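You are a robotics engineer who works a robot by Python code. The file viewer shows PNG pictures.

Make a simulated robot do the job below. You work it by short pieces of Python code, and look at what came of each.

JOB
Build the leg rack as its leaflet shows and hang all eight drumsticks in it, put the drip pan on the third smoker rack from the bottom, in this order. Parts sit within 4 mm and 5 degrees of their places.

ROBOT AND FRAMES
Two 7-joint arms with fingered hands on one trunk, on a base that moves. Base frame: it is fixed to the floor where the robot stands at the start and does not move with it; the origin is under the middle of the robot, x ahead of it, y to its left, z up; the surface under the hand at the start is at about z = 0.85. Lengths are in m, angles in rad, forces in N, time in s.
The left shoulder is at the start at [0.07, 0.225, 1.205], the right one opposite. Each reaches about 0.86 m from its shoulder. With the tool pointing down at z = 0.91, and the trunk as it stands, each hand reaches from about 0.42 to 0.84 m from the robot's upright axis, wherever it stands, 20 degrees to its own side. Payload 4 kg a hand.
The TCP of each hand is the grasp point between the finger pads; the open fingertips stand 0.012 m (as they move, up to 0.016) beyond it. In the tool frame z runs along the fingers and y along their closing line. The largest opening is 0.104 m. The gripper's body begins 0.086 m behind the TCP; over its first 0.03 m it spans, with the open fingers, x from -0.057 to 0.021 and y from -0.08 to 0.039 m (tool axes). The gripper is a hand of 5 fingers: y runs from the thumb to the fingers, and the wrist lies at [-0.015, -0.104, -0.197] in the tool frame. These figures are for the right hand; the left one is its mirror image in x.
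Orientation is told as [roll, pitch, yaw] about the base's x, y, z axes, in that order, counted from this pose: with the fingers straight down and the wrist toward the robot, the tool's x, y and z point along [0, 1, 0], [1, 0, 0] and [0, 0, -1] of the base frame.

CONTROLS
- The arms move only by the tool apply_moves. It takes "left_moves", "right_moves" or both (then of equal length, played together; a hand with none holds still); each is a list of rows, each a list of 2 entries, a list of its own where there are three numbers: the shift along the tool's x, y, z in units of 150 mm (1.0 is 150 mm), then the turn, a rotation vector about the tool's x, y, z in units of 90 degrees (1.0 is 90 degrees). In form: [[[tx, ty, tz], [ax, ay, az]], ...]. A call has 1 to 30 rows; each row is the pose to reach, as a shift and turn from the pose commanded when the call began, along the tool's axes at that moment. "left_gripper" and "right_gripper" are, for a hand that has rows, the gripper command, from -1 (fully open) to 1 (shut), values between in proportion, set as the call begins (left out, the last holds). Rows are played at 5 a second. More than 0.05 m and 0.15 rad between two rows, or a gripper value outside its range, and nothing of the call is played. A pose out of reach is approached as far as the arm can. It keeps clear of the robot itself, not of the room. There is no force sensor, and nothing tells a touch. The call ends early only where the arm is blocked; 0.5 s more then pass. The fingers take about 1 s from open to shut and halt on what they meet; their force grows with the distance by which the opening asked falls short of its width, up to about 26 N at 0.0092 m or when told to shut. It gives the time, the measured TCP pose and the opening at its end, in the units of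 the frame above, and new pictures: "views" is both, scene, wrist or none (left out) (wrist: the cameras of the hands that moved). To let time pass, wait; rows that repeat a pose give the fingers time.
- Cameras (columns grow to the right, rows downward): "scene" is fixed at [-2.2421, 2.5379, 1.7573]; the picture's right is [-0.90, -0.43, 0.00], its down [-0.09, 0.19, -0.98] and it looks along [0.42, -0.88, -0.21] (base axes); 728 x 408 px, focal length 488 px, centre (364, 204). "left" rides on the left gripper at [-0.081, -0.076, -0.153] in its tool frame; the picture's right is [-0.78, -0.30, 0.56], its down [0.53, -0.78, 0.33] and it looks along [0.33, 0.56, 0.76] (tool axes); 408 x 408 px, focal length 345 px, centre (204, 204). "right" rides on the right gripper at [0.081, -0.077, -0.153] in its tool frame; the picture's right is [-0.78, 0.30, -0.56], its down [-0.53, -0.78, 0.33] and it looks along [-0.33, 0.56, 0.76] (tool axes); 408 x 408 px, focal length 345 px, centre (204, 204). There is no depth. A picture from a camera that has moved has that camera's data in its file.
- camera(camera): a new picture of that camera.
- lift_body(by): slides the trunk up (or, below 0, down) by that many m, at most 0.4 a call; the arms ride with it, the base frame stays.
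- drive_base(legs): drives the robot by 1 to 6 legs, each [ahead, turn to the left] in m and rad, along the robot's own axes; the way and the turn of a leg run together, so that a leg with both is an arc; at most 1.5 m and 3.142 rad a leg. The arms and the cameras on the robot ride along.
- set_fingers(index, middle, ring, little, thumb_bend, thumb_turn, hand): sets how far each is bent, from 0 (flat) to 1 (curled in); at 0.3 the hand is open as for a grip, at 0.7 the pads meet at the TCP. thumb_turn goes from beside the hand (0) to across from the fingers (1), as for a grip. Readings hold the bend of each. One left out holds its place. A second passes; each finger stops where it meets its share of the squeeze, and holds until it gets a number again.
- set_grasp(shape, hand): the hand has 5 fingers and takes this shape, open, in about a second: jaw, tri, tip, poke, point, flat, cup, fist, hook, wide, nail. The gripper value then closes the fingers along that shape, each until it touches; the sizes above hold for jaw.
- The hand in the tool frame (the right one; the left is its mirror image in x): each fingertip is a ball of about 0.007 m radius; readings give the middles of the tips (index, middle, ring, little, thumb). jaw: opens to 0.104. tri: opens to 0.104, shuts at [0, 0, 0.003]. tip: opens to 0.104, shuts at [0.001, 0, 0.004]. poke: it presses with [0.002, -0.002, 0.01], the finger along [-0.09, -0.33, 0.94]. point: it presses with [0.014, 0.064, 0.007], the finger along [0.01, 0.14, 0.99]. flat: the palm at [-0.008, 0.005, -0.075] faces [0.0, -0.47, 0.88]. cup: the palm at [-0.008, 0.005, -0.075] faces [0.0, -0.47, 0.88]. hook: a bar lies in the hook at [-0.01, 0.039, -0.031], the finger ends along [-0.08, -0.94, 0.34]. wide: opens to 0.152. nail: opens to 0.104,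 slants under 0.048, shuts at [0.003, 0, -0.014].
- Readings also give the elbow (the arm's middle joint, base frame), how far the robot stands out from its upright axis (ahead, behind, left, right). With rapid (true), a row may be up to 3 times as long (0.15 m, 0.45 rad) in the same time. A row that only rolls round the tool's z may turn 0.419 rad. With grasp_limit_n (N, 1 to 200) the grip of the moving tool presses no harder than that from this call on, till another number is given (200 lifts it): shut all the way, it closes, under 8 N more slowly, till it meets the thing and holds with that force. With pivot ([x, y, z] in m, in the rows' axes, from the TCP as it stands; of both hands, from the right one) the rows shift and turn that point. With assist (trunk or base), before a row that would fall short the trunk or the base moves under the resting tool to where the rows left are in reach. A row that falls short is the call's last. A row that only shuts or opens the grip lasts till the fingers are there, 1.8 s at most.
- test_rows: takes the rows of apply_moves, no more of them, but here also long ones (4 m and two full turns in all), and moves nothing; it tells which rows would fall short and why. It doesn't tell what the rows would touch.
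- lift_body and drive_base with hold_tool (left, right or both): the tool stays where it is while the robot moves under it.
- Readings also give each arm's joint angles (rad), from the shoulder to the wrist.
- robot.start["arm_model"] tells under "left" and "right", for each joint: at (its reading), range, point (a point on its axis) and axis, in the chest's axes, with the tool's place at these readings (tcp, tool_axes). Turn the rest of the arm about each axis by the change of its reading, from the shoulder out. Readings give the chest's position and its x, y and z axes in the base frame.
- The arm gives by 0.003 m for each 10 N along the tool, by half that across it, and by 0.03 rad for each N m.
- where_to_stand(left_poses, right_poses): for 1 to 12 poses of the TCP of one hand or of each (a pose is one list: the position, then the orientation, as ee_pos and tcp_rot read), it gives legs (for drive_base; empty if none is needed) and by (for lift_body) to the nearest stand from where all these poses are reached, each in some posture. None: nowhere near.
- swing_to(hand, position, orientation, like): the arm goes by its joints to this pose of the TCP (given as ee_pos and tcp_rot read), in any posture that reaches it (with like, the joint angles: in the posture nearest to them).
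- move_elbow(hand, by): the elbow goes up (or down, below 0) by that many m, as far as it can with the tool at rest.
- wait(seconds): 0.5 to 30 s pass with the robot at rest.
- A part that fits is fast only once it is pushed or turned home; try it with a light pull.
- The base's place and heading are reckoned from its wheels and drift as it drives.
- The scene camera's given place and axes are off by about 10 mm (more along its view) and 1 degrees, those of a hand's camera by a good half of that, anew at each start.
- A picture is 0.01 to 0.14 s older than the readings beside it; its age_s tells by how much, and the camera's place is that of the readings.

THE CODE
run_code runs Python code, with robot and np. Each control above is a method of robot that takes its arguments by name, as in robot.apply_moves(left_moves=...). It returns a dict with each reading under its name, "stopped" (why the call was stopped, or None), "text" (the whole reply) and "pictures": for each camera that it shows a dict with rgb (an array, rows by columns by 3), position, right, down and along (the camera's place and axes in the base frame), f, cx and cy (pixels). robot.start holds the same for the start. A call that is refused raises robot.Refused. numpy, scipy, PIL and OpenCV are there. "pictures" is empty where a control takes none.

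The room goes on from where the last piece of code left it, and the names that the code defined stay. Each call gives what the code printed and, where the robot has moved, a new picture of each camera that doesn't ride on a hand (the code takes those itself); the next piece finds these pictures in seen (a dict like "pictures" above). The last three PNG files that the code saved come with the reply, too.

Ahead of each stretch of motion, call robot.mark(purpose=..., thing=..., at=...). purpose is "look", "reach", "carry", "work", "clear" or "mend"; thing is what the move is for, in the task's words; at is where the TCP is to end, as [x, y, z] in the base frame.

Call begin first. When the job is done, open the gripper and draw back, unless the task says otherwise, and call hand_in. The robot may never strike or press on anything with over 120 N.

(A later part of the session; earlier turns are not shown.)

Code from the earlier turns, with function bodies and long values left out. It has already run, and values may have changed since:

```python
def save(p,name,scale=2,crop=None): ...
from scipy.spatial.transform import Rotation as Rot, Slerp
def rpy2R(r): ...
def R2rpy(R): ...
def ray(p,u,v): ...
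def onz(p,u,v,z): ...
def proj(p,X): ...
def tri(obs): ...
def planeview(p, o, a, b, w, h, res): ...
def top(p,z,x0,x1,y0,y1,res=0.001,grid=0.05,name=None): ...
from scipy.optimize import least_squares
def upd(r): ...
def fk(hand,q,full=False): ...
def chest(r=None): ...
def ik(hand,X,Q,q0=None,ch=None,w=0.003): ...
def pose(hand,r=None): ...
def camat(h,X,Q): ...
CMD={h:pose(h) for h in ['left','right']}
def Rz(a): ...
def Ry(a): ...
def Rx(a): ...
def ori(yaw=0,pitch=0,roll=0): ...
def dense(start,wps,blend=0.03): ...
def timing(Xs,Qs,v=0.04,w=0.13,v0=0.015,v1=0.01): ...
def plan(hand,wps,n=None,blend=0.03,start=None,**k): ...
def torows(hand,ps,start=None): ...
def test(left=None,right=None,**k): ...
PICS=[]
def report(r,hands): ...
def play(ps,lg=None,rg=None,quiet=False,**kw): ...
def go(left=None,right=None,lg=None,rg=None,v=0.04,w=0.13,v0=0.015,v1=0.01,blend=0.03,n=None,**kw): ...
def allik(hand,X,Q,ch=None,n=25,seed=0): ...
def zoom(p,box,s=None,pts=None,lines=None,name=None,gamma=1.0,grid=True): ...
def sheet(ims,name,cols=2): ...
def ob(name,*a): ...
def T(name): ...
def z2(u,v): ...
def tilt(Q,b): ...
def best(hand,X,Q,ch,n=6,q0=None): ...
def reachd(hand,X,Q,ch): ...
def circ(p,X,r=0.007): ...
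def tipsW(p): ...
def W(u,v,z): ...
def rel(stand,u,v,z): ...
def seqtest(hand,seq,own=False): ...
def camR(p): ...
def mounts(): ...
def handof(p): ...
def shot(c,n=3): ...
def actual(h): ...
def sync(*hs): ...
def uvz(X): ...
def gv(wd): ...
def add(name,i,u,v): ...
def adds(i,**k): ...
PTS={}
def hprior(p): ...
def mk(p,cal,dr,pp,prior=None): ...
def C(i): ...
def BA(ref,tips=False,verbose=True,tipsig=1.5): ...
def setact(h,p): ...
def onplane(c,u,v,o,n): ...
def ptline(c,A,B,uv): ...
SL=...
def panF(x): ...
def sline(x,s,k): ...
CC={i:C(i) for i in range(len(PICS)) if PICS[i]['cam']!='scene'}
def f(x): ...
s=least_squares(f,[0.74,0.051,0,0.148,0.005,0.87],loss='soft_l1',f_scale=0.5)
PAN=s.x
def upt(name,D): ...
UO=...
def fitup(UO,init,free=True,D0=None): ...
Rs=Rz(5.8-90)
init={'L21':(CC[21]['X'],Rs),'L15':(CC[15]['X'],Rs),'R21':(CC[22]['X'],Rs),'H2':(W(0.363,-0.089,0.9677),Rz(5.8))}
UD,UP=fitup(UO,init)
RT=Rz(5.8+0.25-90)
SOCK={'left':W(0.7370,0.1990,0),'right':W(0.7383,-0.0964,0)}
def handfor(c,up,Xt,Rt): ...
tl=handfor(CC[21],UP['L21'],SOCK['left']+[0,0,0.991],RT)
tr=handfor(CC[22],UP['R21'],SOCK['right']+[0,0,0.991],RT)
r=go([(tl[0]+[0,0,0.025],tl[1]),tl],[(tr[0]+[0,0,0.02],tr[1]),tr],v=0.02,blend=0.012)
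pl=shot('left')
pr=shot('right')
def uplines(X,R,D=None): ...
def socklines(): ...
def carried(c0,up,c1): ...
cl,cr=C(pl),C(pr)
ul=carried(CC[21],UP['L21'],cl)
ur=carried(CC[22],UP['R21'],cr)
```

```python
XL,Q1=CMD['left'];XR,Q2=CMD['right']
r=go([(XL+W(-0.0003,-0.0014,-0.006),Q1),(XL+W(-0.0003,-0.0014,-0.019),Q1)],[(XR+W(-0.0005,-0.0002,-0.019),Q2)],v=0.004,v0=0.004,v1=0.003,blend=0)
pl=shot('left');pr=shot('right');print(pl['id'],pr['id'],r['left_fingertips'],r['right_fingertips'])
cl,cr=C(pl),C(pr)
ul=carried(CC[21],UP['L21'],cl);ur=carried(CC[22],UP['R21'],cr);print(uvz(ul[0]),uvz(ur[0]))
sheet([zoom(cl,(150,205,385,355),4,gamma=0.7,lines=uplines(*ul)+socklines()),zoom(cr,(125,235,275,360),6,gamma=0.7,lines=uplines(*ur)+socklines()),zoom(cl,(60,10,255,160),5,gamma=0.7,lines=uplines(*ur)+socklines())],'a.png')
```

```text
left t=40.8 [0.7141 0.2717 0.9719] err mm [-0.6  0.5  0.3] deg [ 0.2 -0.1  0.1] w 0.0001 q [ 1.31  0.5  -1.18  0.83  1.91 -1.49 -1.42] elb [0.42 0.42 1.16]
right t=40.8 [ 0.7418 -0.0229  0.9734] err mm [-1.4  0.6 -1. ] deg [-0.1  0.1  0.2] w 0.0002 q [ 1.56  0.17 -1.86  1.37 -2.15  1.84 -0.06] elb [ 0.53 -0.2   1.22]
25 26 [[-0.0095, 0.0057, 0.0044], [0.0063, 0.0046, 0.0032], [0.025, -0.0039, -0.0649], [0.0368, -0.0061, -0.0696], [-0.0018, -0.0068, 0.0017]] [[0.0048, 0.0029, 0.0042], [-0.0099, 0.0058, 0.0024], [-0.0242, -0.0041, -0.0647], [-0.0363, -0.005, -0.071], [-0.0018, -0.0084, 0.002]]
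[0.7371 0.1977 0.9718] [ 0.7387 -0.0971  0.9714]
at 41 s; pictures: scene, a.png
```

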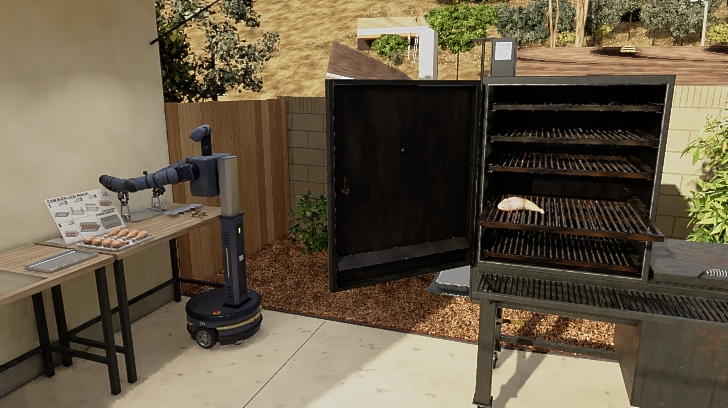

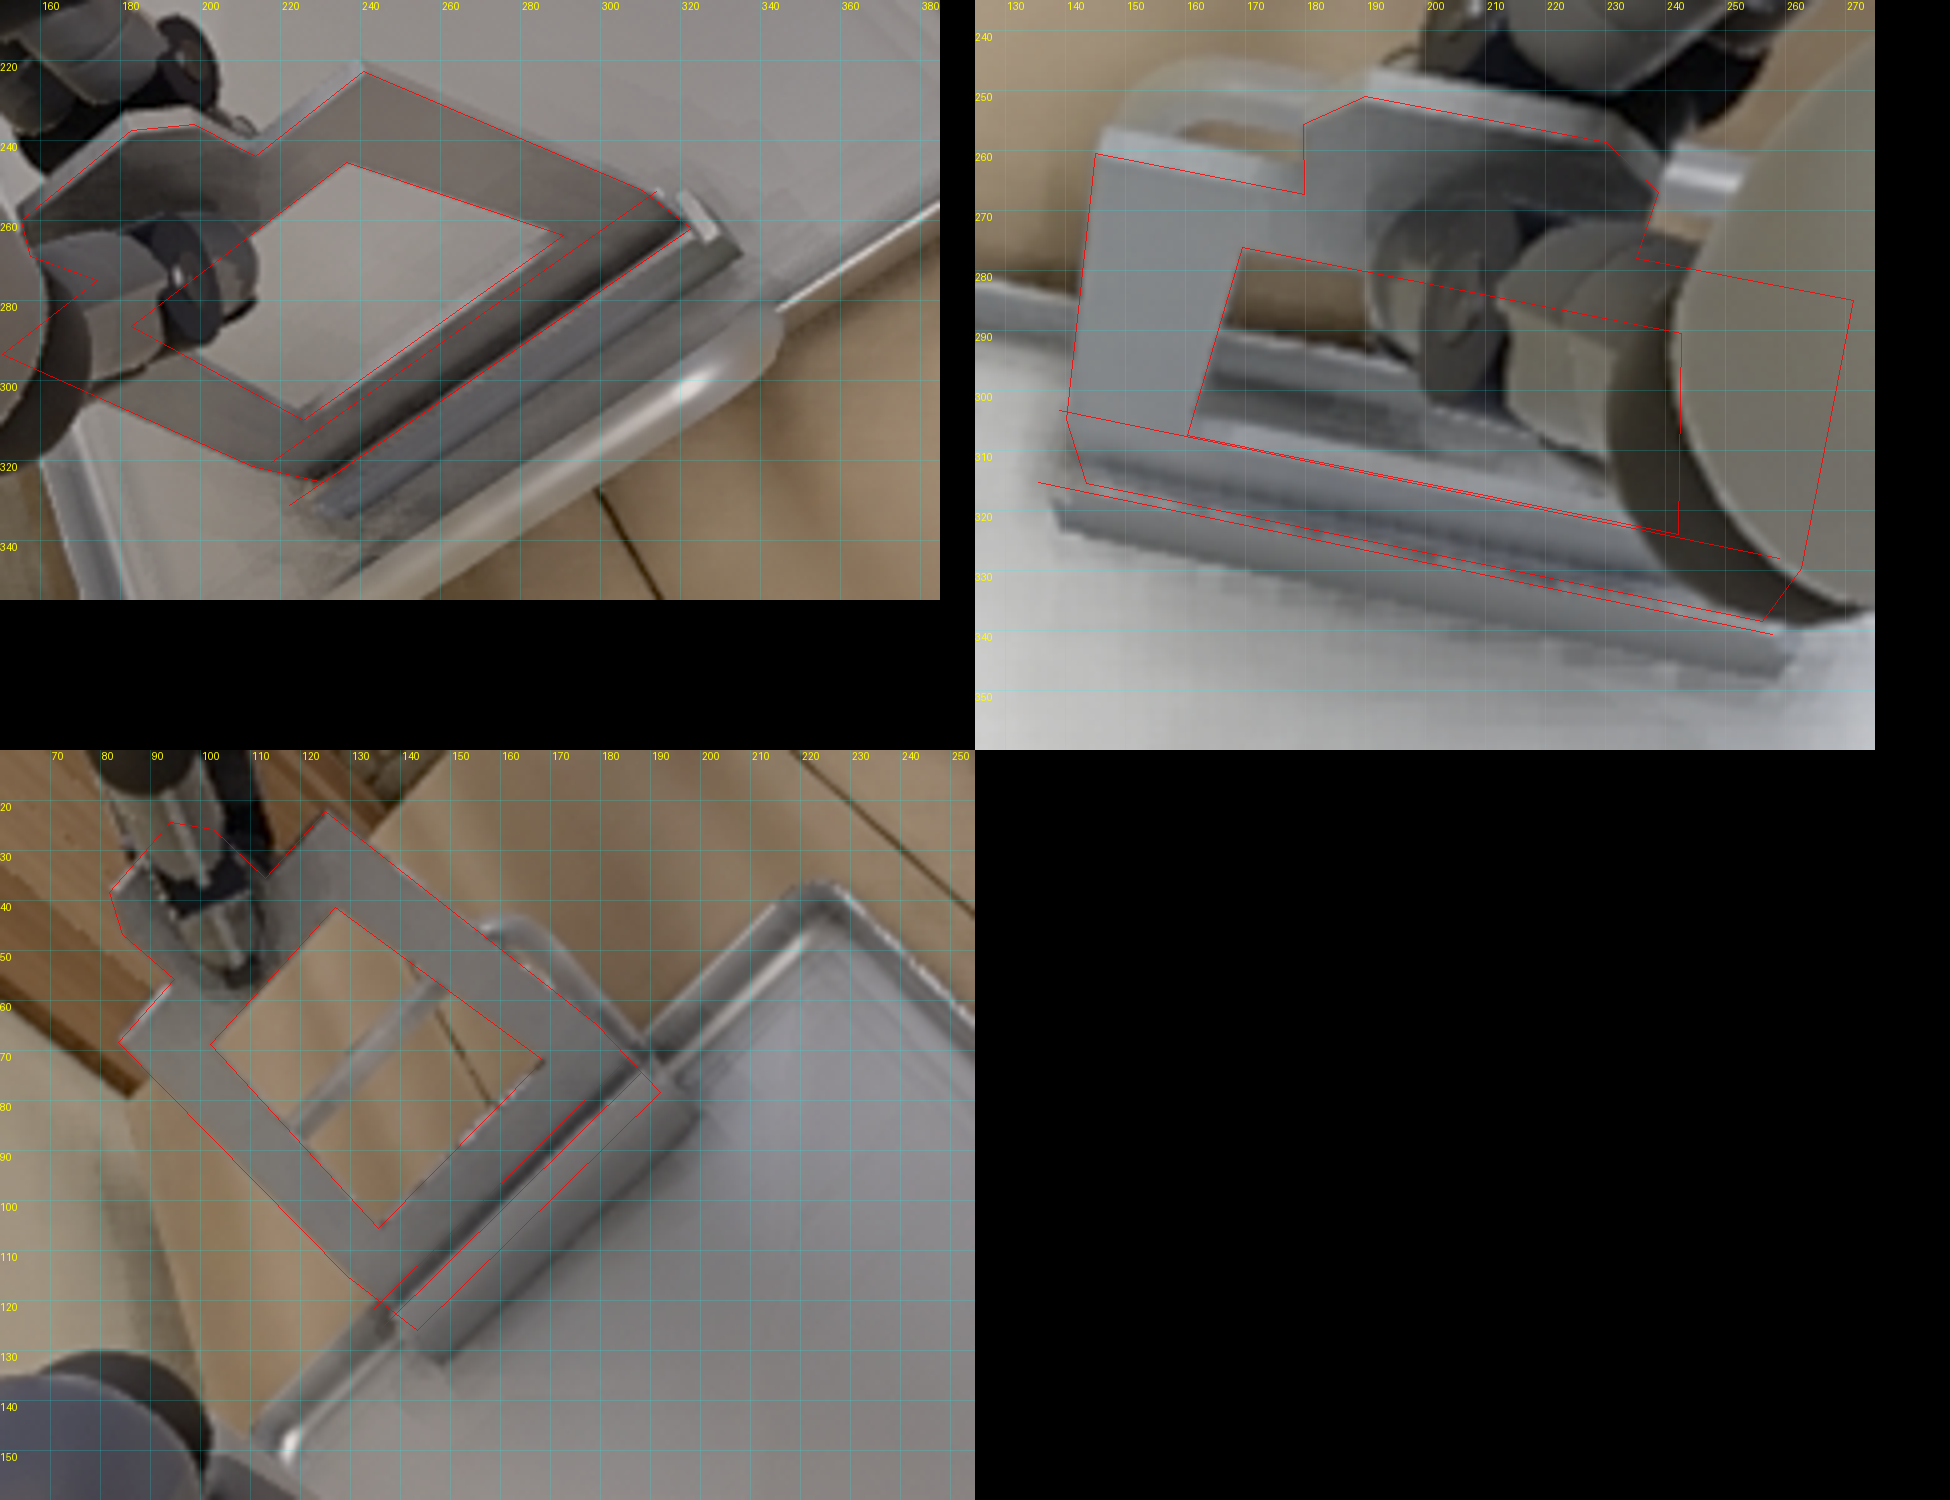

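```python
XL,Q1=CMD['left'];XR,Q2=CMD['right']
robot.mark(purpose='work',thing='uprights',at=(XL-[0,0,0.013]).tolist())
r=go([(XL+W(0.0005,0,-0.018),Q1)],[(XR+W(0,0,-0.018),Q2)],v=0.004,v0=0.004,v1=0.003,blend=0)
pl=shot('left');pr=shot('right');print(pl['id'],pr['id'],r['left_fingertips'],r['right_fingertips'])
cl,cr=C(pl),C(pr)
ul=carried(CC[21],UP['L21'],cl);ur=carried(CC[22],UP['R21'],cr);print(uvz(ul[0]),uvz(ur[0]))
sheet([zoom(cl,(150,205,385,355),4,gamma=0.7,lines=uplines(*ul)),zoom(cr,(125,235,275,360),6,gamma=0.7,lines=uplines(*ur)),zoom(cl,(60,10,255,160),5,gamma=0.7,lines=uplines(*ur))],'a.png')
```

```text
left t=42.1 [0.7145 0.271  0.9573] err mm [-0.7 -0.2  3.7] deg [ 0.1 -0.5  0.2] w 0.0001 q [ 1.29  0.48 -1.17  0.8   1.9  -1.47 -1.44] elb [0.42 0.42 1.15]
right t=42.1 [ 0.7422 -0.0244  0.9636] err mm [-1.  -0.9  7.2] deg [-0.2 -0.5  0. ] w 0.0002 q [ 1.54  0.17 -1.87  1.35 -2.17  1.82 -0.05] elb [ 0.52 -0.2   1.21]
27 28 [[-0.0095, 0.0057, 0.0044], [0.0071, 0.0041, 0.0035], [0.025, -0.0039, -0.0649], [0.0368, -0.0061, -0.0696], [-0.0018, -0.0068, 0.0017]] [[0.0039, 0.004, 0.0039], [-0.008, 0.0049, 0.0026], [-0.0242, -0.0041, -0.0647], [-0.0363, -0.005, -0.071], [-0.0007, -0.0077, 0.002]]
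[0.7373 0.1965 0.9582] [ 0.7387 -0.0977  0.961 ]
at 42 s; pictures: scene, a.png
```

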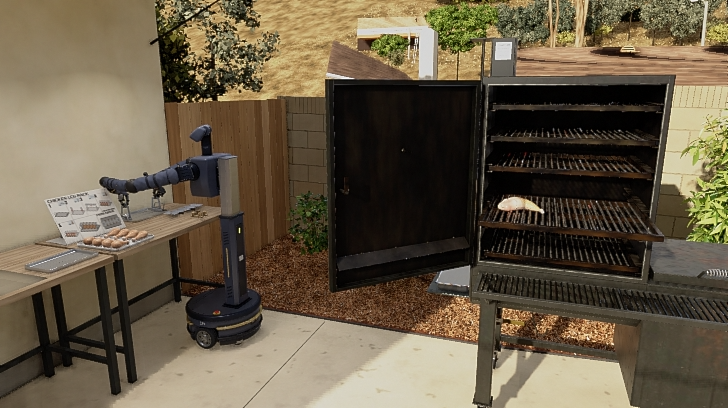

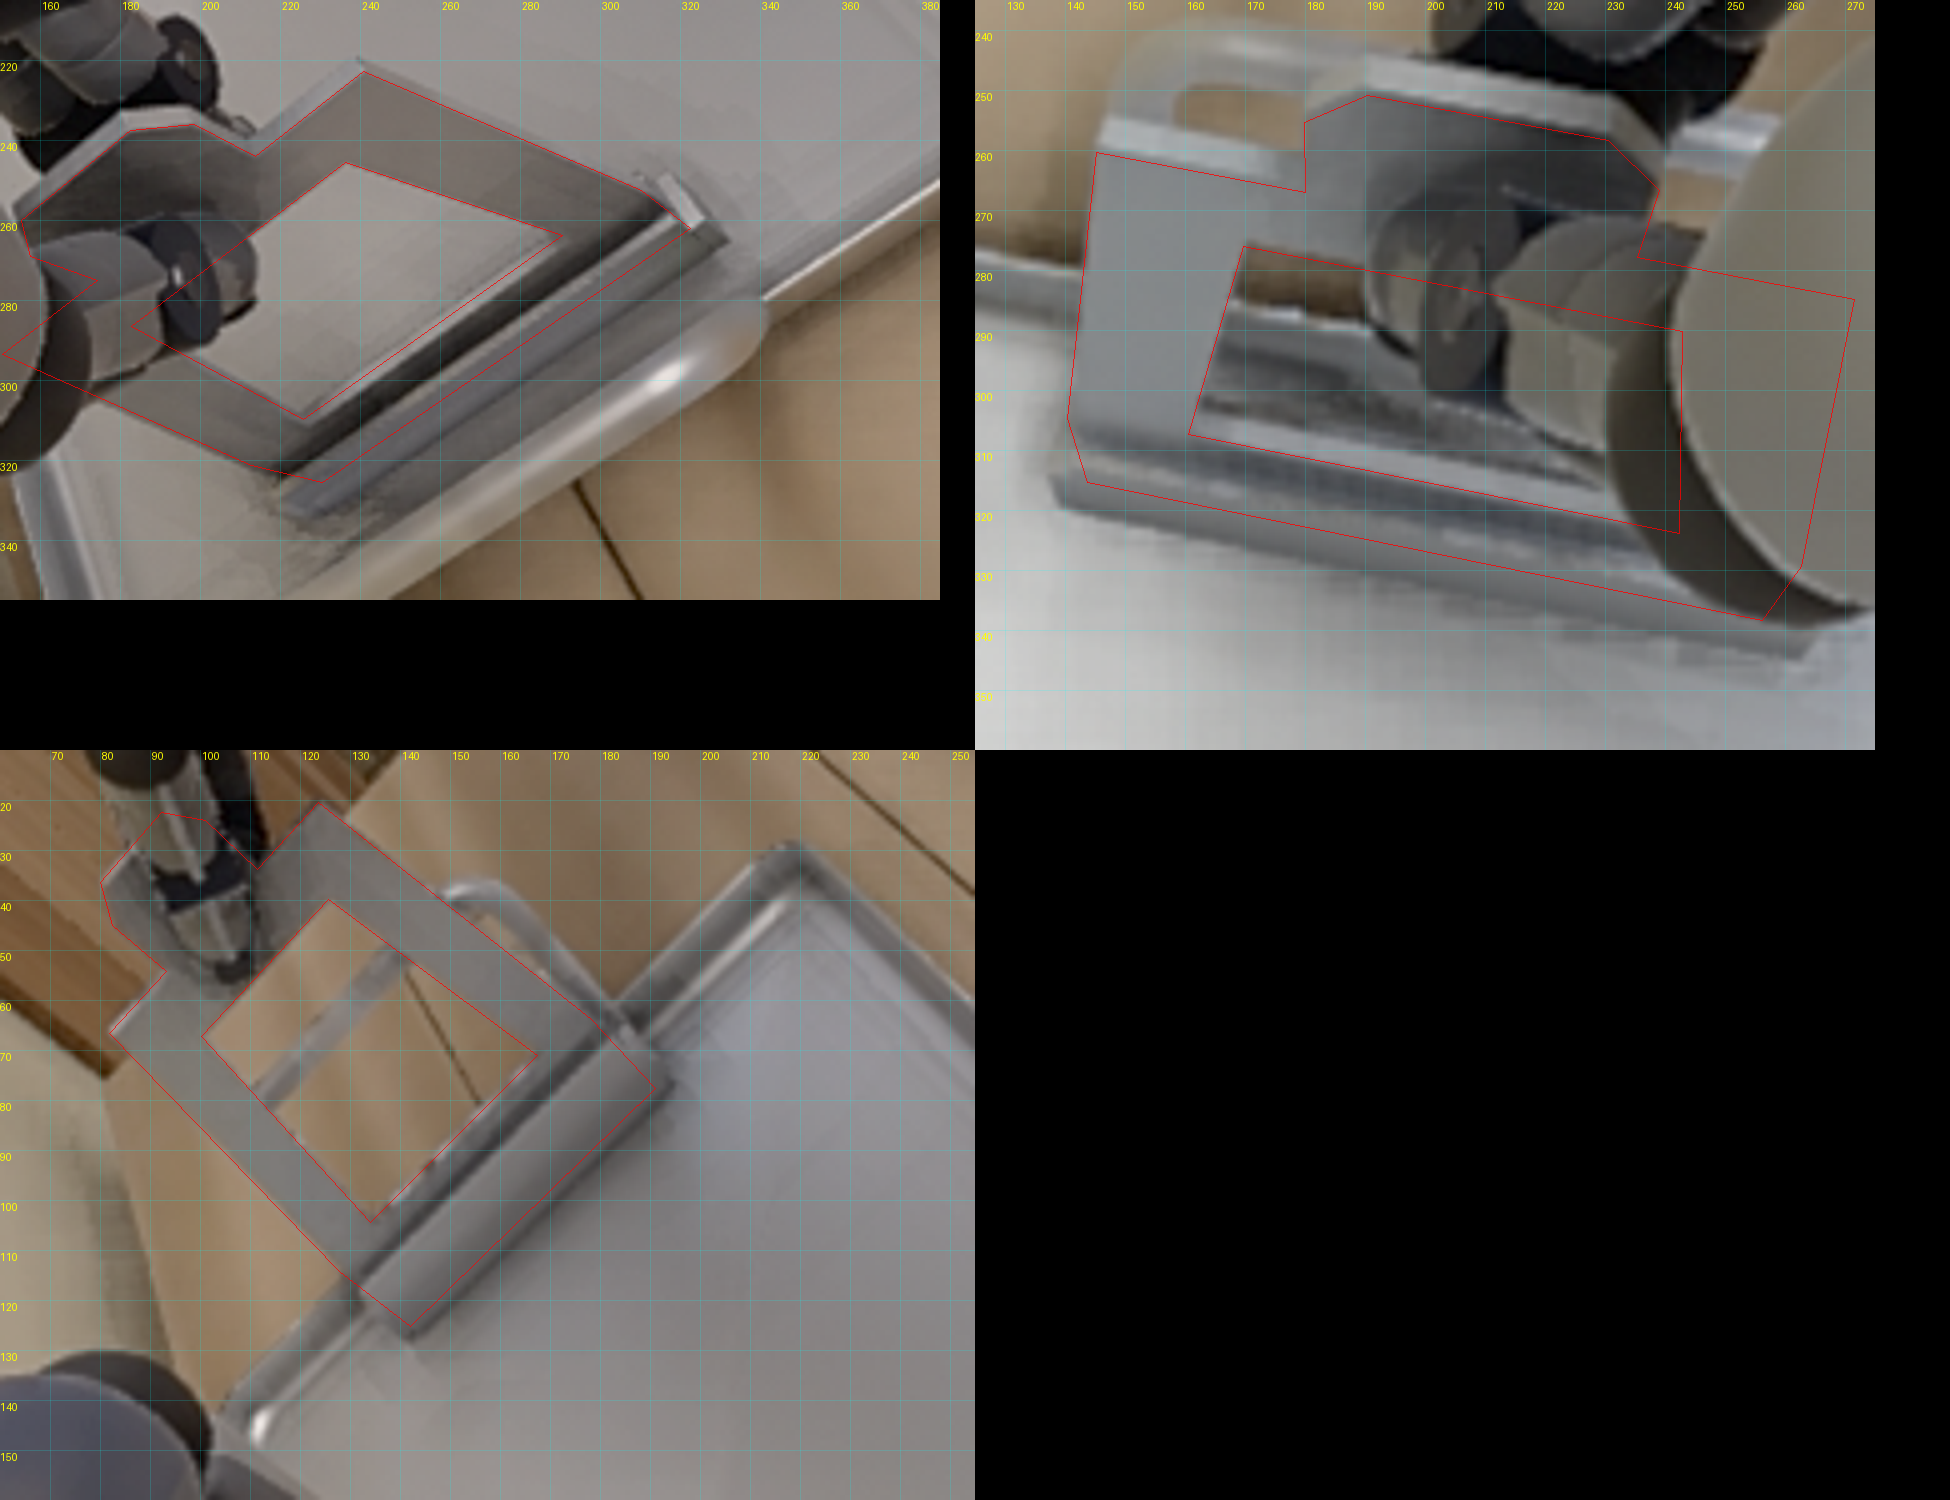

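```python
sheet([zoom(PICS[27],(70,10,210,140),8,gamma=0.7),zoom(PICS[28],(125,235,275,360),8,gamma=0.7)],'a.png')
for nm,o in [('near',[(21,244.2,83.3),(23,209,89.7),(22,242.5,350),(24,254.8,353)]),('far',[(21,191.8,125.5),(23,157.5,138.8),(24,142,329)])]:
    X,e=tri([(C(i),u,v) for i,u,v in o]);print(nm,uvz(X),e)
# table height from plank line seen by both
```

```text
near [ 0.6888 -0.0911  0.8564] [array([-0.4,  0.1]), array([-0. ,  0.6]), array([ 0.5, -0.3]), array([0.8, 0.4])]
far [ 0.7863 -0.0912  0.8558] [array([-0.4,  0. ]), array([0.1, 0.2]), array([0.6, 0.1])]
at 42 s; pictures: none, as the robot has not moved
```

View /workdir/runs/start0/a.png

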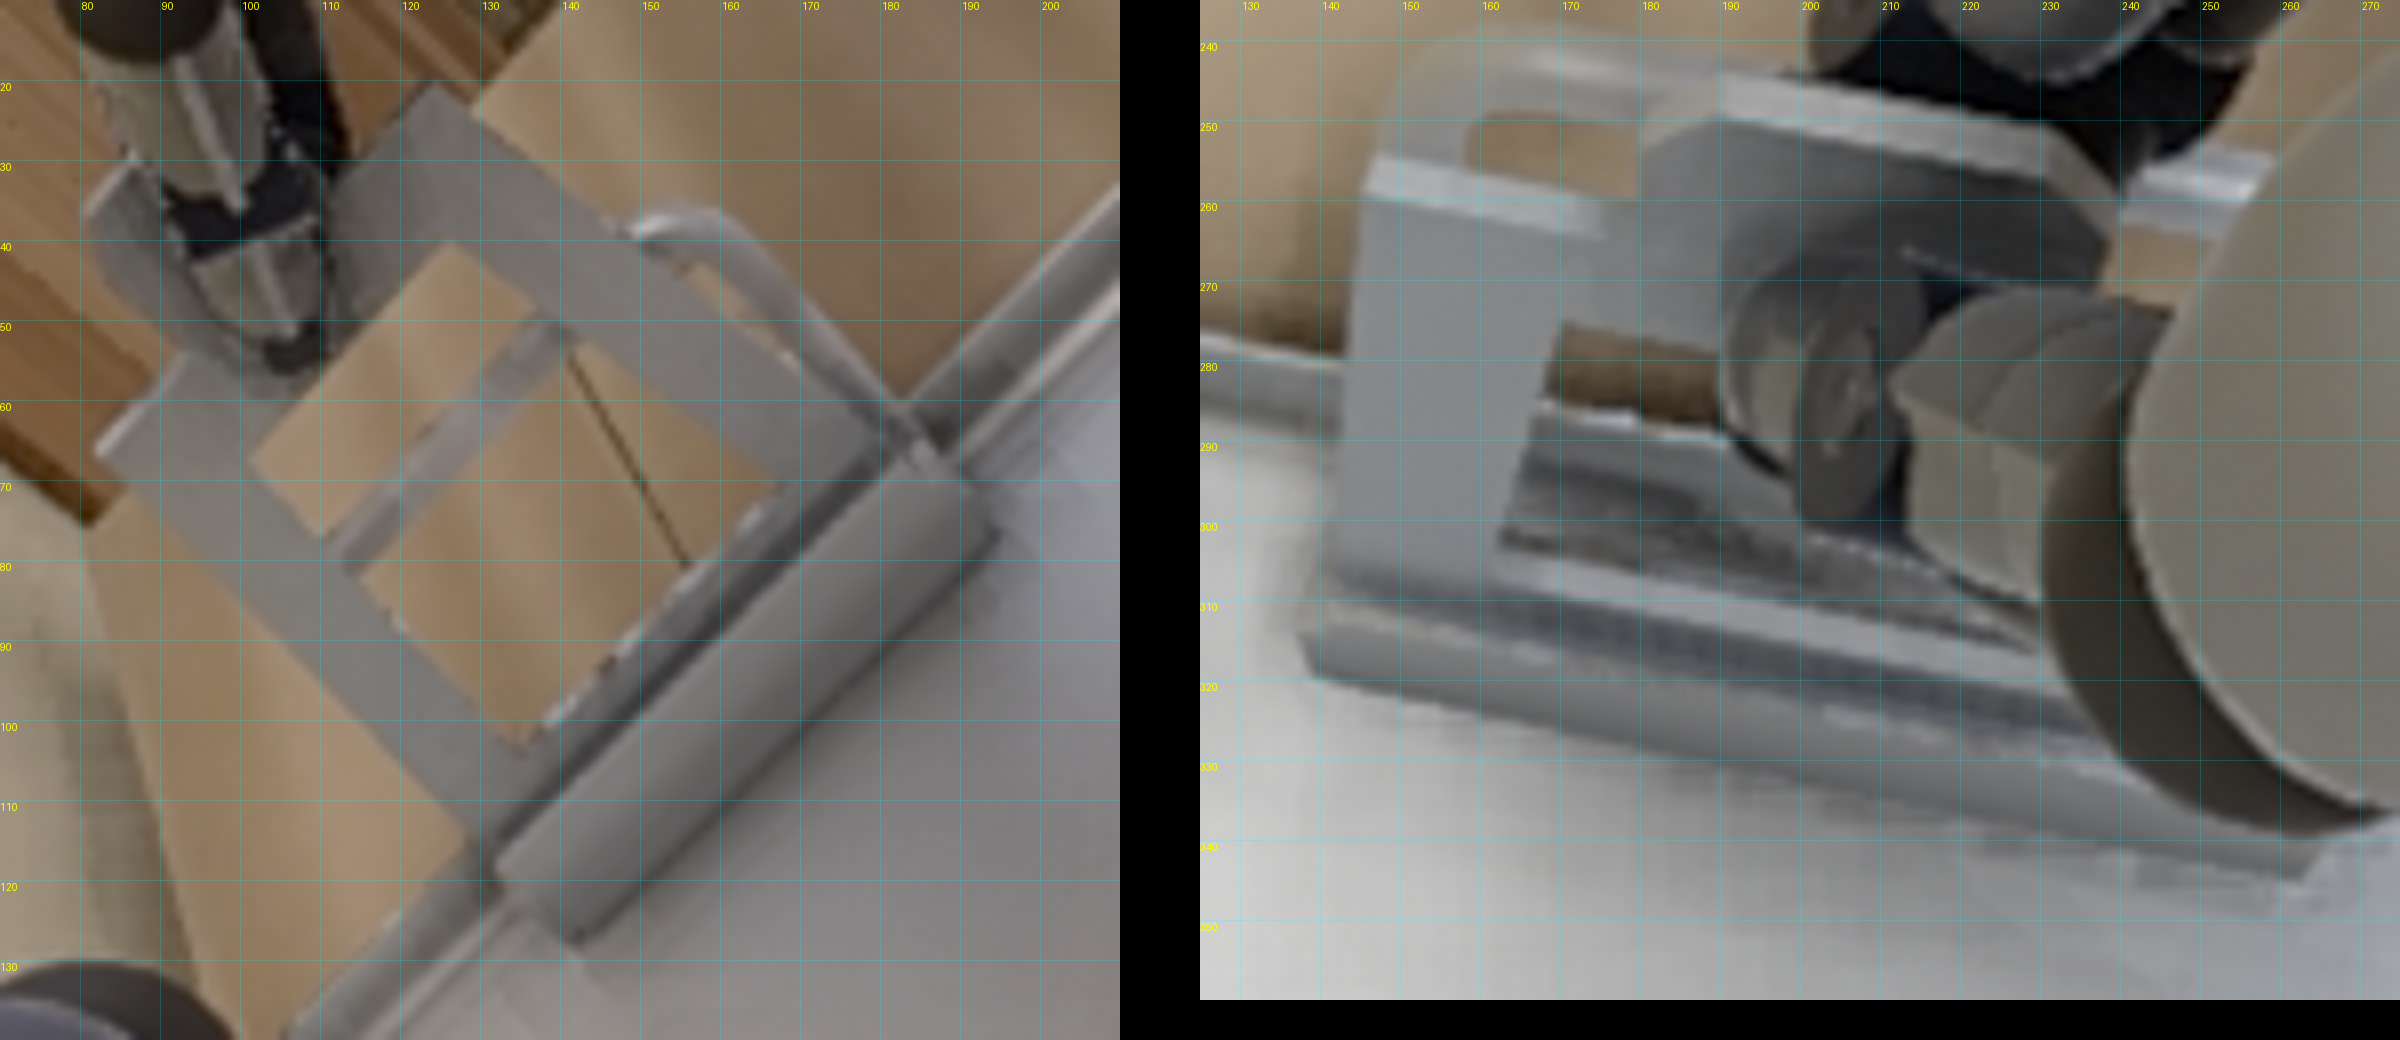

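```python
XL,Q1=CMD['left'];XR,Q2=CMD['right']
r=play({'left':[(XL-[0,0,0.003],Q1)]})
robot.mark(purpose='clear',thing='uprights',at=(XL+[0,0,0.06]).tolist())
r=play({'left':[(XL+[0,0,0.001],Q1),(XL+[0,0,0.004],Q1),(XL+[0,0,0.004],Q1)],'right':[(XR+[0,0,0.004],Q2),(XR+[0,0,0.007],Q2),(XR+[0,0,0.007],Q2)]},lg=gv(0.04),rg=gv(0.04))
print(r['left_fingertips'],r['right_fingertips'])
pl=shot('left');pr=shot('right');print(pl['id'],pr['id'])
cl,cr=C(pl),C(pr)
zoom(cl,(140,205,350,345),8,gamma=0.7,name='a.png');zoom(cr,(125,225,275,350),10,gamma=0.7,name='b.png');zoom(cl,(60,10,215,140),9,gamma=0.7,name='c.png')
```

```text
left t=42.7 [0.7141 0.2699 0.9589] err mm [-1.1 -1.3  8.3] deg [ 0.1 -0.5  0.1] w 0.0001 q [ 1.29  0.48 -1.17  0.8   1.9  -1.47 -1.45] elb [0.42 0.42 1.15]
left t=43.8 [0.7148 0.2717 0.9599] err mm [-0.4  0.5  2.3] deg [ 0.2 -0.1  0.2] w 0.0337 q [ 1.29  0.48 -1.17  0.81  1.9  -1.48 -1.44] elb [0.42 0.42 1.15]
right t=43.8 [ 0.7428 -0.0216  0.9641] err mm [-0.4  1.9  0.7] deg [-0.1  0.1  0.2] w 0.0305 q [ 1.54  0.17 -1.86  1.35 -2.16  1.82 -0.06] elb [ 0.53 -0.19  1.21]
[[-0.0097, 0.0255, 0.0041], [0.0061, 0.0249, 0.003], [0.0249, -0.0059, -0.06], [0.0365, -0.0081, -0.065], [-0.0008, -0.027, 0.0026]] [[0.0053, 0.0238, 0.0044], [-0.009, 0.0263, 0.004], [-0.0246, -0.0069, -0.0585], [-0.037, -0.0081, -0.0656], [0.0, -0.0271, 0.0028]]
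29 30
at 44 s; pictures: scene, a.png, b.png, c.png
```

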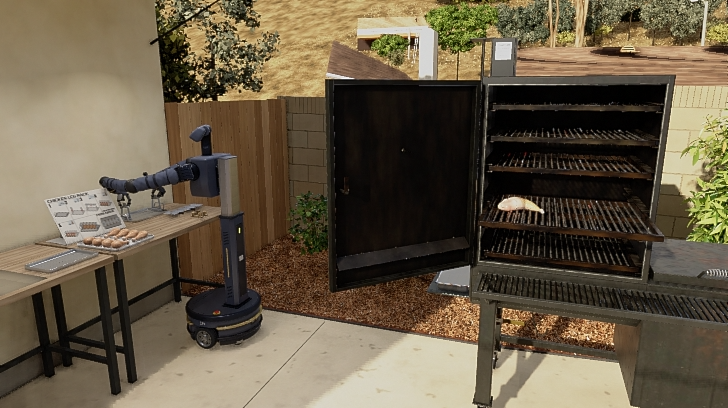

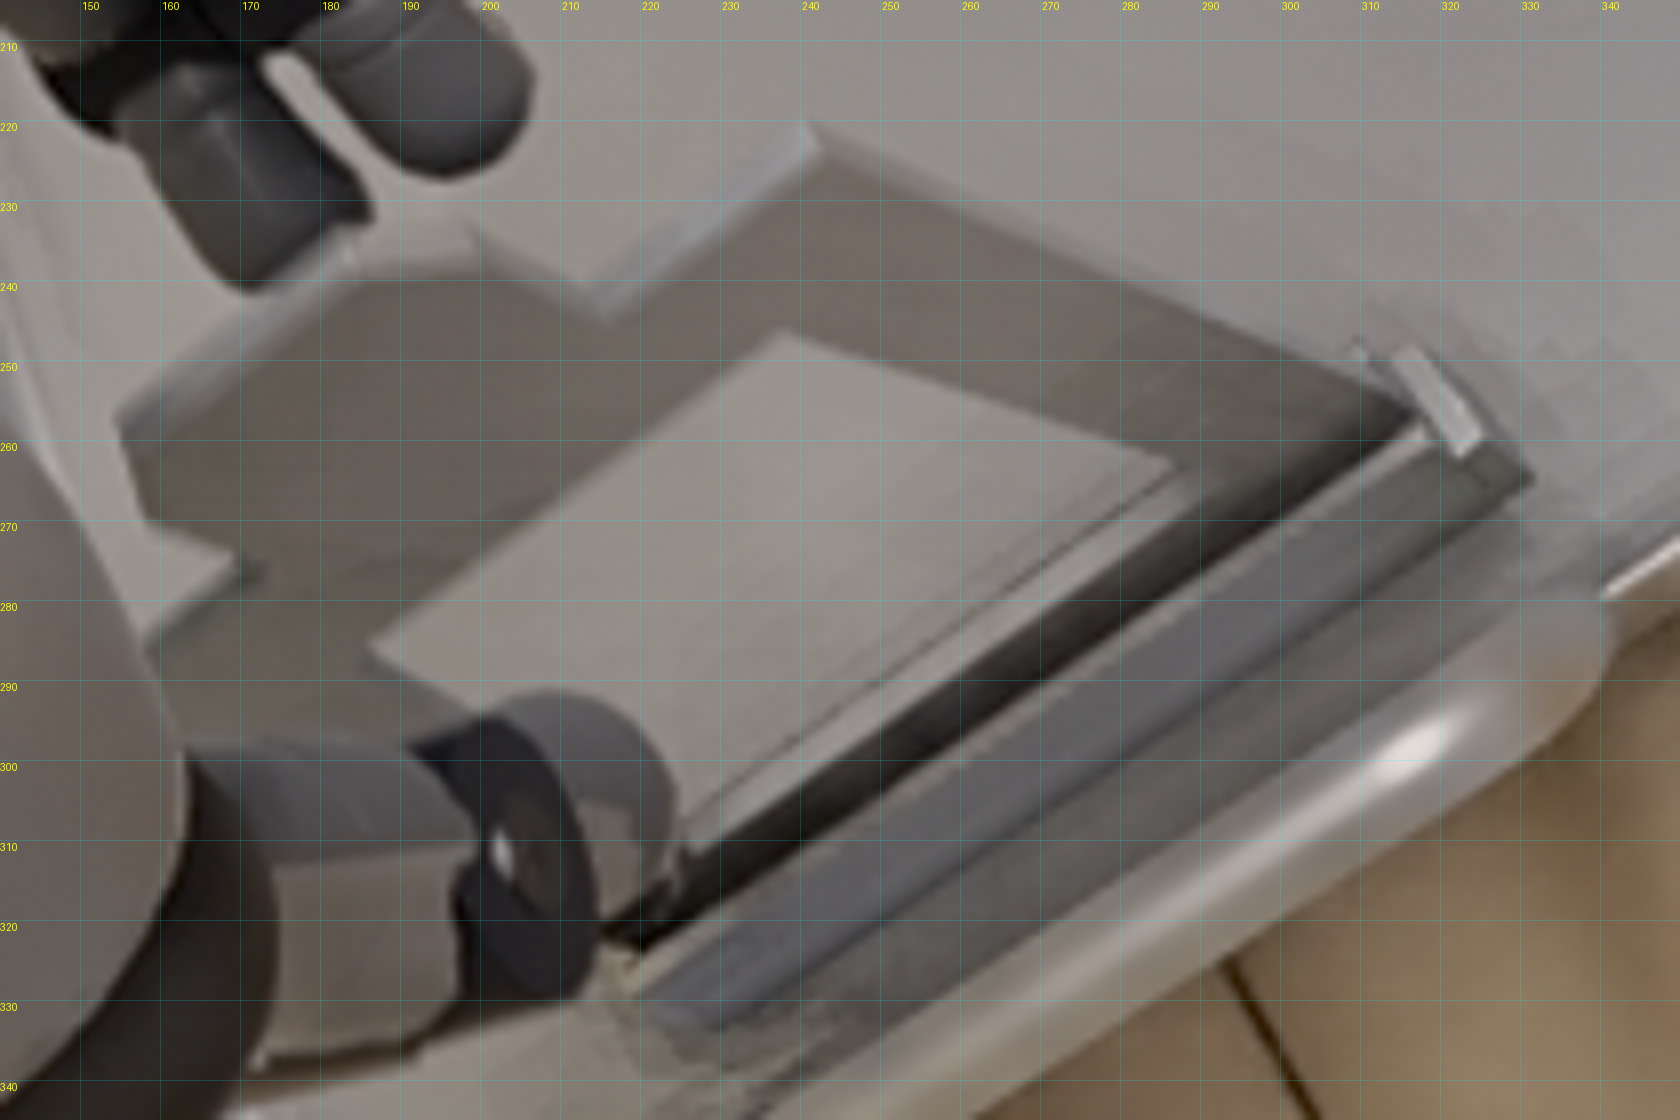

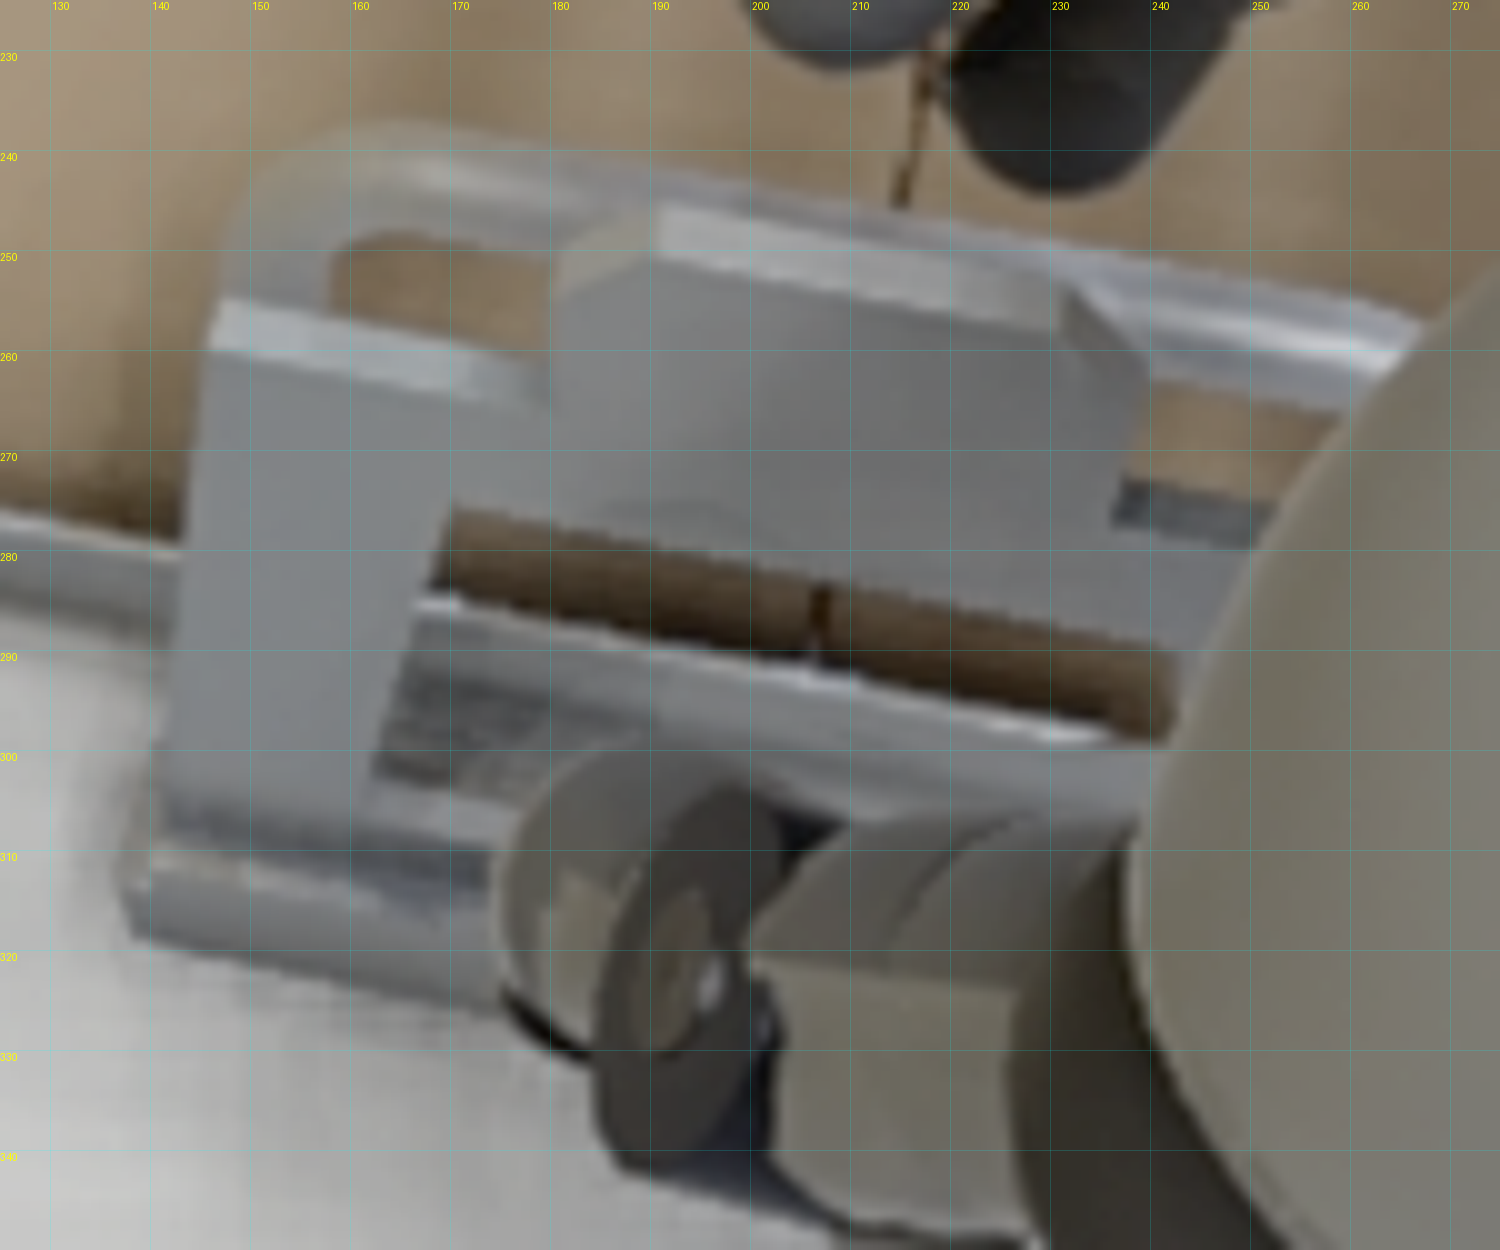

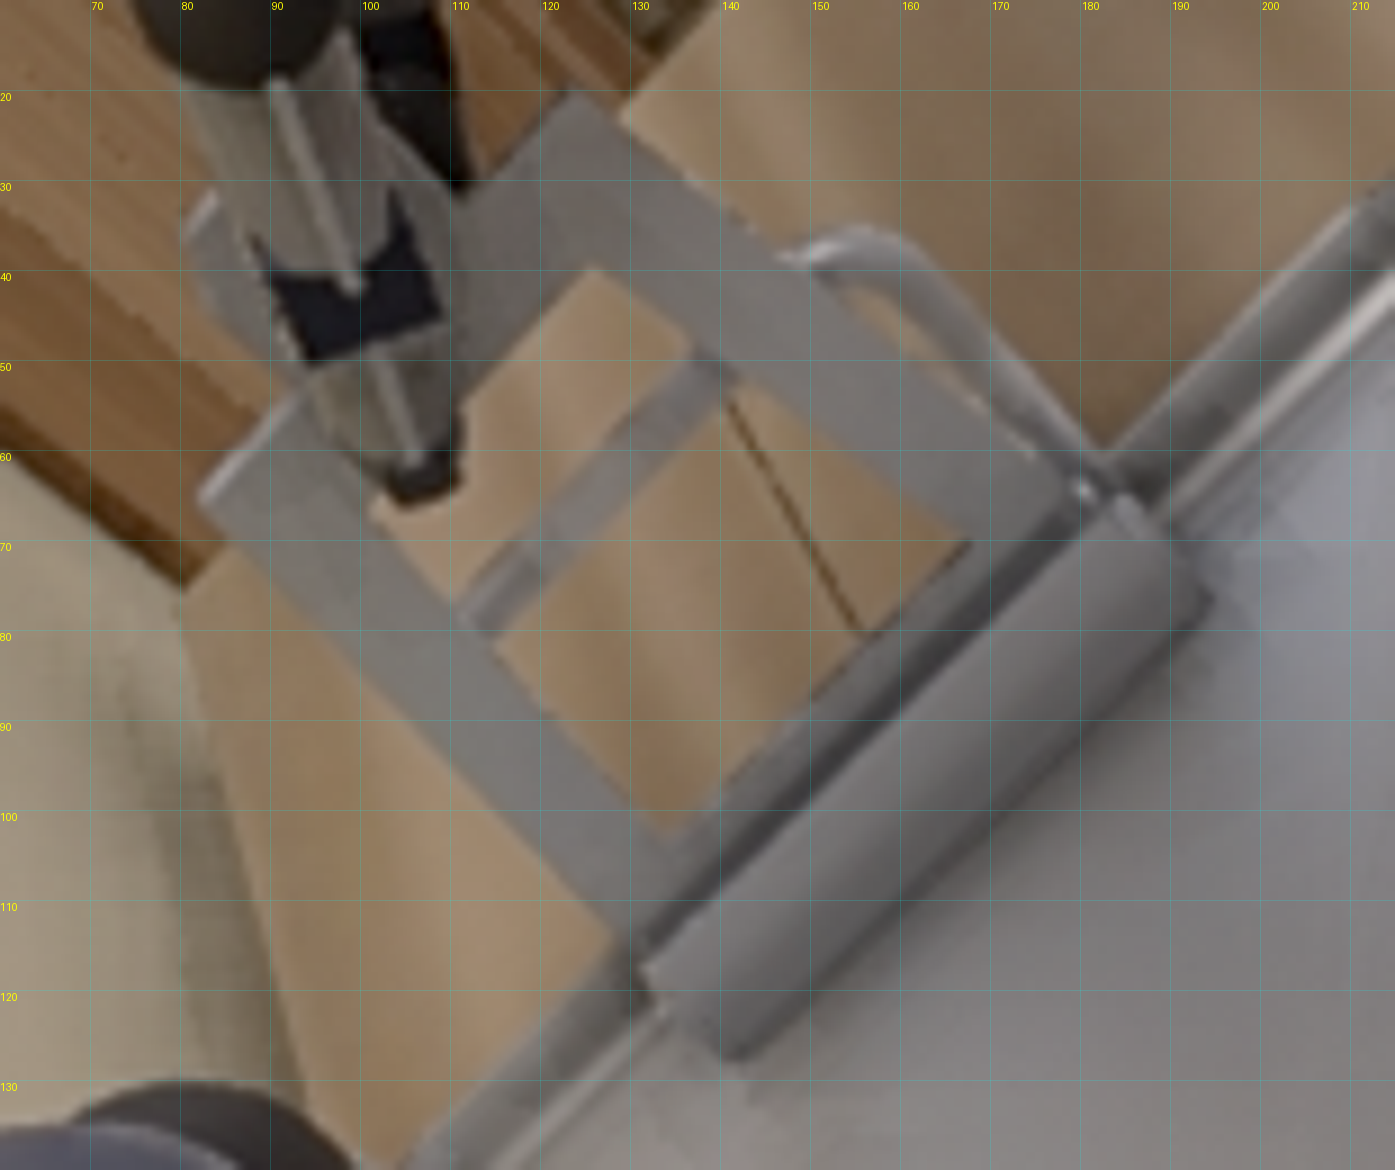

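```python
CC.update({i:C(i) for i in range(23,len(PICS))})
UO2={'L':[(29,dict(shRF=(242.8,224),shRB=(240.5,220),tbRF=(215.8,245.7),tcRF=(200.7,238),ttRF=(184.5,239.7),ttRB=(182,233.5),ttLF=(158,261.8),tcLF=(158.5,270.5),wtRF=(237.3,246.3),wtLF=(184,287.2),wbRB=(287,262.8)))],
'R':[(30,dict(shLF=(145.8,259.8),shLB=(146.8,254.7),ttLF=(190.5,250.8),ttLB=(191.3,245.2),ttRF=(231,258.3),tcLF=(180.3,255),tbRF=(236,277.7),wtLF=(170,275.4),wtRF=(243,290),wbLF=(161.3,306.8))),
     (29,dict(shLF=(83,66),shRF=(124.8,20.8),wtRF=(125.8,39.4),wtLF=(100.7,66.9),wbLF=(134.3,104),wbRF=(168.8,70.2)))]}
_,US=fitup(UO2,{'L':(SOCK['left']+[0,0,0.96],RT),'R':(SOCK['right']+[0,0,0.96],RT)},free=False)
for n,(X,R) in US.items():print(n,uvz(X),'tab',uvz(X+R@[0,0,UD['ht']]),'bottom',uvz(X+R@[0,0,-UD['H']]),np.degrees(Rot.from_matrix(Rz(-5.8)@R@RT.T@Rz(5.8)).as_rotvec()))
PLC=np.mean([PTS[n] for n in ['pl_NL','pl_FL','pl_NR','pl_FR']],0);print(uvz(PLC))
tabs=[W(0.738,0.198,0.982),W(0.738,-0.097,0.982)]
for Lp in [(W(0.68,0.33,1.06),ori(-45)),(W(0.70,0.32,1.06),ori(-60)),(W(0.68,0.36,1.06),ori(-55)),(W(0.72,0.32,1.05),ori(-75)),(W(0.66,0.34,1.05),ori(-40))]:
    c=camat('left',*Lp);print(uvz(Lp[0]),uvz(c['position']),proj(c,tabs).round().tolist())
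c=camat('right',W(0.738,0.051,0.99),ori(5.8));print(proj(c,tabs))
```

```text
rms px 0.5796541751970014 max 1.6026866137373759
L [0.7369 0.1974 0.9587] tab [0.7364 0.1975 0.9801] bottom [0.7391 0.1967 0.8522] [-0.3755 -1.2087  0.6005]
R [ 0.7387 -0.0967  0.9617] tab [ 0.7388 -0.0966  0.9831] bottom [ 0.738  -0.0975  0.8552] [-0.4273  0.3869 -0.1287]
[ 0.5283 -0.1565  0.8747]
[0.68 0.33 1.06] [0.5688 0.3391 1.2133] [[240.0, 128.0], [304.0, -114.0]]
[0.7  0.32 1.06] [0.595  0.3575 1.2133] [[224.0, 152.0], [230.0, -59.0]]
[0.68 0.36 1.06] [0.5721 0.3882 1.2133] [[220.0, 113.0], [245.0, -91.0]]
[0.72 0.32 1.05] [0.6282 0.3834 1.2033] [[207.0, 159.0], [168.0, -18.0]]
[0.66 0.34 1.05] [0.5485 0.3393 1.2033] [[232.0, 107.0], [321.0, -143.0]]
[[-79.8379 104.9985]
 [363.602  371.0371]]
at 44 s; pictures: none, as the robot has not moved
```

```python
for Lp in [(W(0.73,0.29,1.04),ori(-30)),(W(0.75,0.30,1.04),ori(-35)),(W(0.75,0.28,1.05),ori(-45)),(W(0.76,0.30,1.03),ori(-25)),(W(0.74,0.29,1.03),ori(-50))]:
    c=camat('left',*Lp);print(uvz(Lp[0]),uvz(c['position']),proj(c,tabs[:1]+[W(0.688,0.216,0.99),W(0.788,0.216,0.99),W(0.718,0.14,0.99)]).round().tolist())
QP=ori(5.95)
Lobs=(W(0.745,0.295,1.04),ori(-40))
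cl,cr=CC[29],CC[30]
CMD['left']=(cl['X'],CMD['left'][1]);CMD['right']=(cr['X'],CMD['right'][1])
XL,Q1=CMD['left'];XR,Q2=CMD['right']
Lw=[(XL+[0,0,0.06],Q1),Lobs]
Rw=[(XR+[0,0,0.075],Q2),(W(0.62,-0.13,1.03),tilt(ori(-35),15)),(W(0.5283,-0.1565,0.945),QP)]
print(test(Lw+[Lobs]*4,Rw+[(W(0.5283,-0.1565,0.872),QP),(W(0.55,-0.12,1.02),QP),(W(0.738,0.051,1.0),QP)]))
```

```text
[0.73 0.29 1.04] [0.6203 0.27   1.1933] [[302.0, 160.0], [359.0, 201.0], [232.0, 161.0], [364.0, 83.0]]
[0.75 0.3  1.04] [0.6389 0.2896 1.1933] [[324.0, 150.0], [393.0, 184.0], [248.0, 157.0], [382.0, 67.0]]
[0.75 0.28 1.05] [0.6388 0.2891 1.2033] [[299.0, 177.0], [368.0, 201.0], [230.0, 192.0], [339.0, 97.0]]
[0.76 0.3  1.03] [0.6524 0.2705 1.1833] [[359.0, 156.0], [432.0, 211.0], [273.0, 151.0], [444.0, 70.0]]
[0.74 0.29 1.03] [0.63   0.3087 1.1833] [[268.0, 152.0], [335.0, 166.0], [201.0, 175.0], [301.0, 71.0]]
every row is in reach
at 44 s; pictures: scene
```

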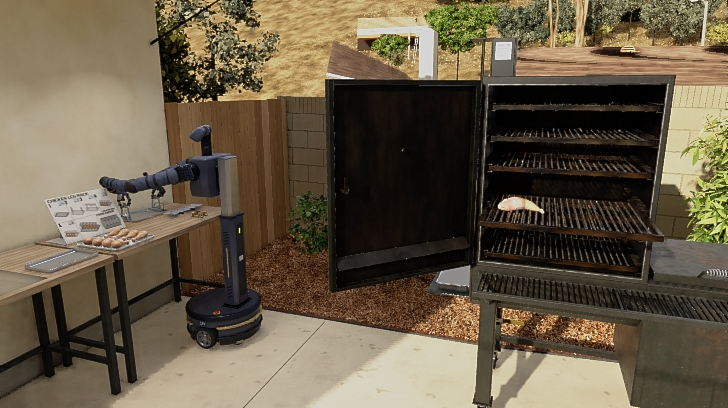

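```python
Lobs=(W(0.735,0.285,1.045),ori(-42))
Lw=[(XL+[0,0,0.06],Q1),Lobs]
robot.mark(purpose='reach',thing='top plate',at=W(0.5283,-0.1565,0.872).tolist())
r=go(Lw,Rw,rg=-1,v0=0.012,blend=0.025,grasp_limit_n=18)
r=upd(robot.set_fingers(index=0.22,middle=0.22,thumb_bend=0.22,hand='right'));print(r['right_fingertips'],r['right_bend'],r['right_gripper_width'])
pl=shot('left');pr=shot('right');print(pl['id'],pr['id']);cl,cr=C(pl),C(pr);print(uvz(cr['X']))
zoom(cl,(0,0,408,408),3,name='a.png',lines=uplines(*US['L']),grid=False);zoom(cr,(0,0,408,408),3,name='b.png',pts=[PTS[n] for n in PTS if n[:2]=='pl'],grid=False)
```

```text
left t=48.4 [0.7024 0.3584 1.0444] err mm [-0.   0.6 -0.6] deg [ 0.1  0.  -0.4] w 0.0412 q [ 1.36  0.89 -1.2   1.35  1.67 -1.16 -0.46] elb [0.34 0.52 1.19]
right t=48.4 [ 0.5401 -0.1023  0.9434] err mm [-1.3  0.  -1.6] deg [-0.1 -0.1 -0. ] w 0.1019 q [ 1.79  0.86 -2.19  2.41 -2.51  1.25 -1.32] elb [ 0.44 -0.41  1.27]
[[0.0079, 0.0706, -0.0022], [-0.011, 0.0731, 0.0017], [-0.0249, -0.0071, -0.0553], [-0.0367, -0.0095, -0.0619], [-0.0002, -0.0661, -0.0014]] [0.22, 0.22, 0.95, 0.96, 0.26, 0.97] 0.1206
31 32
[ 0.5287 -0.1578  0.9439]
at 49 s; pictures: scene, a.png, b.png
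```

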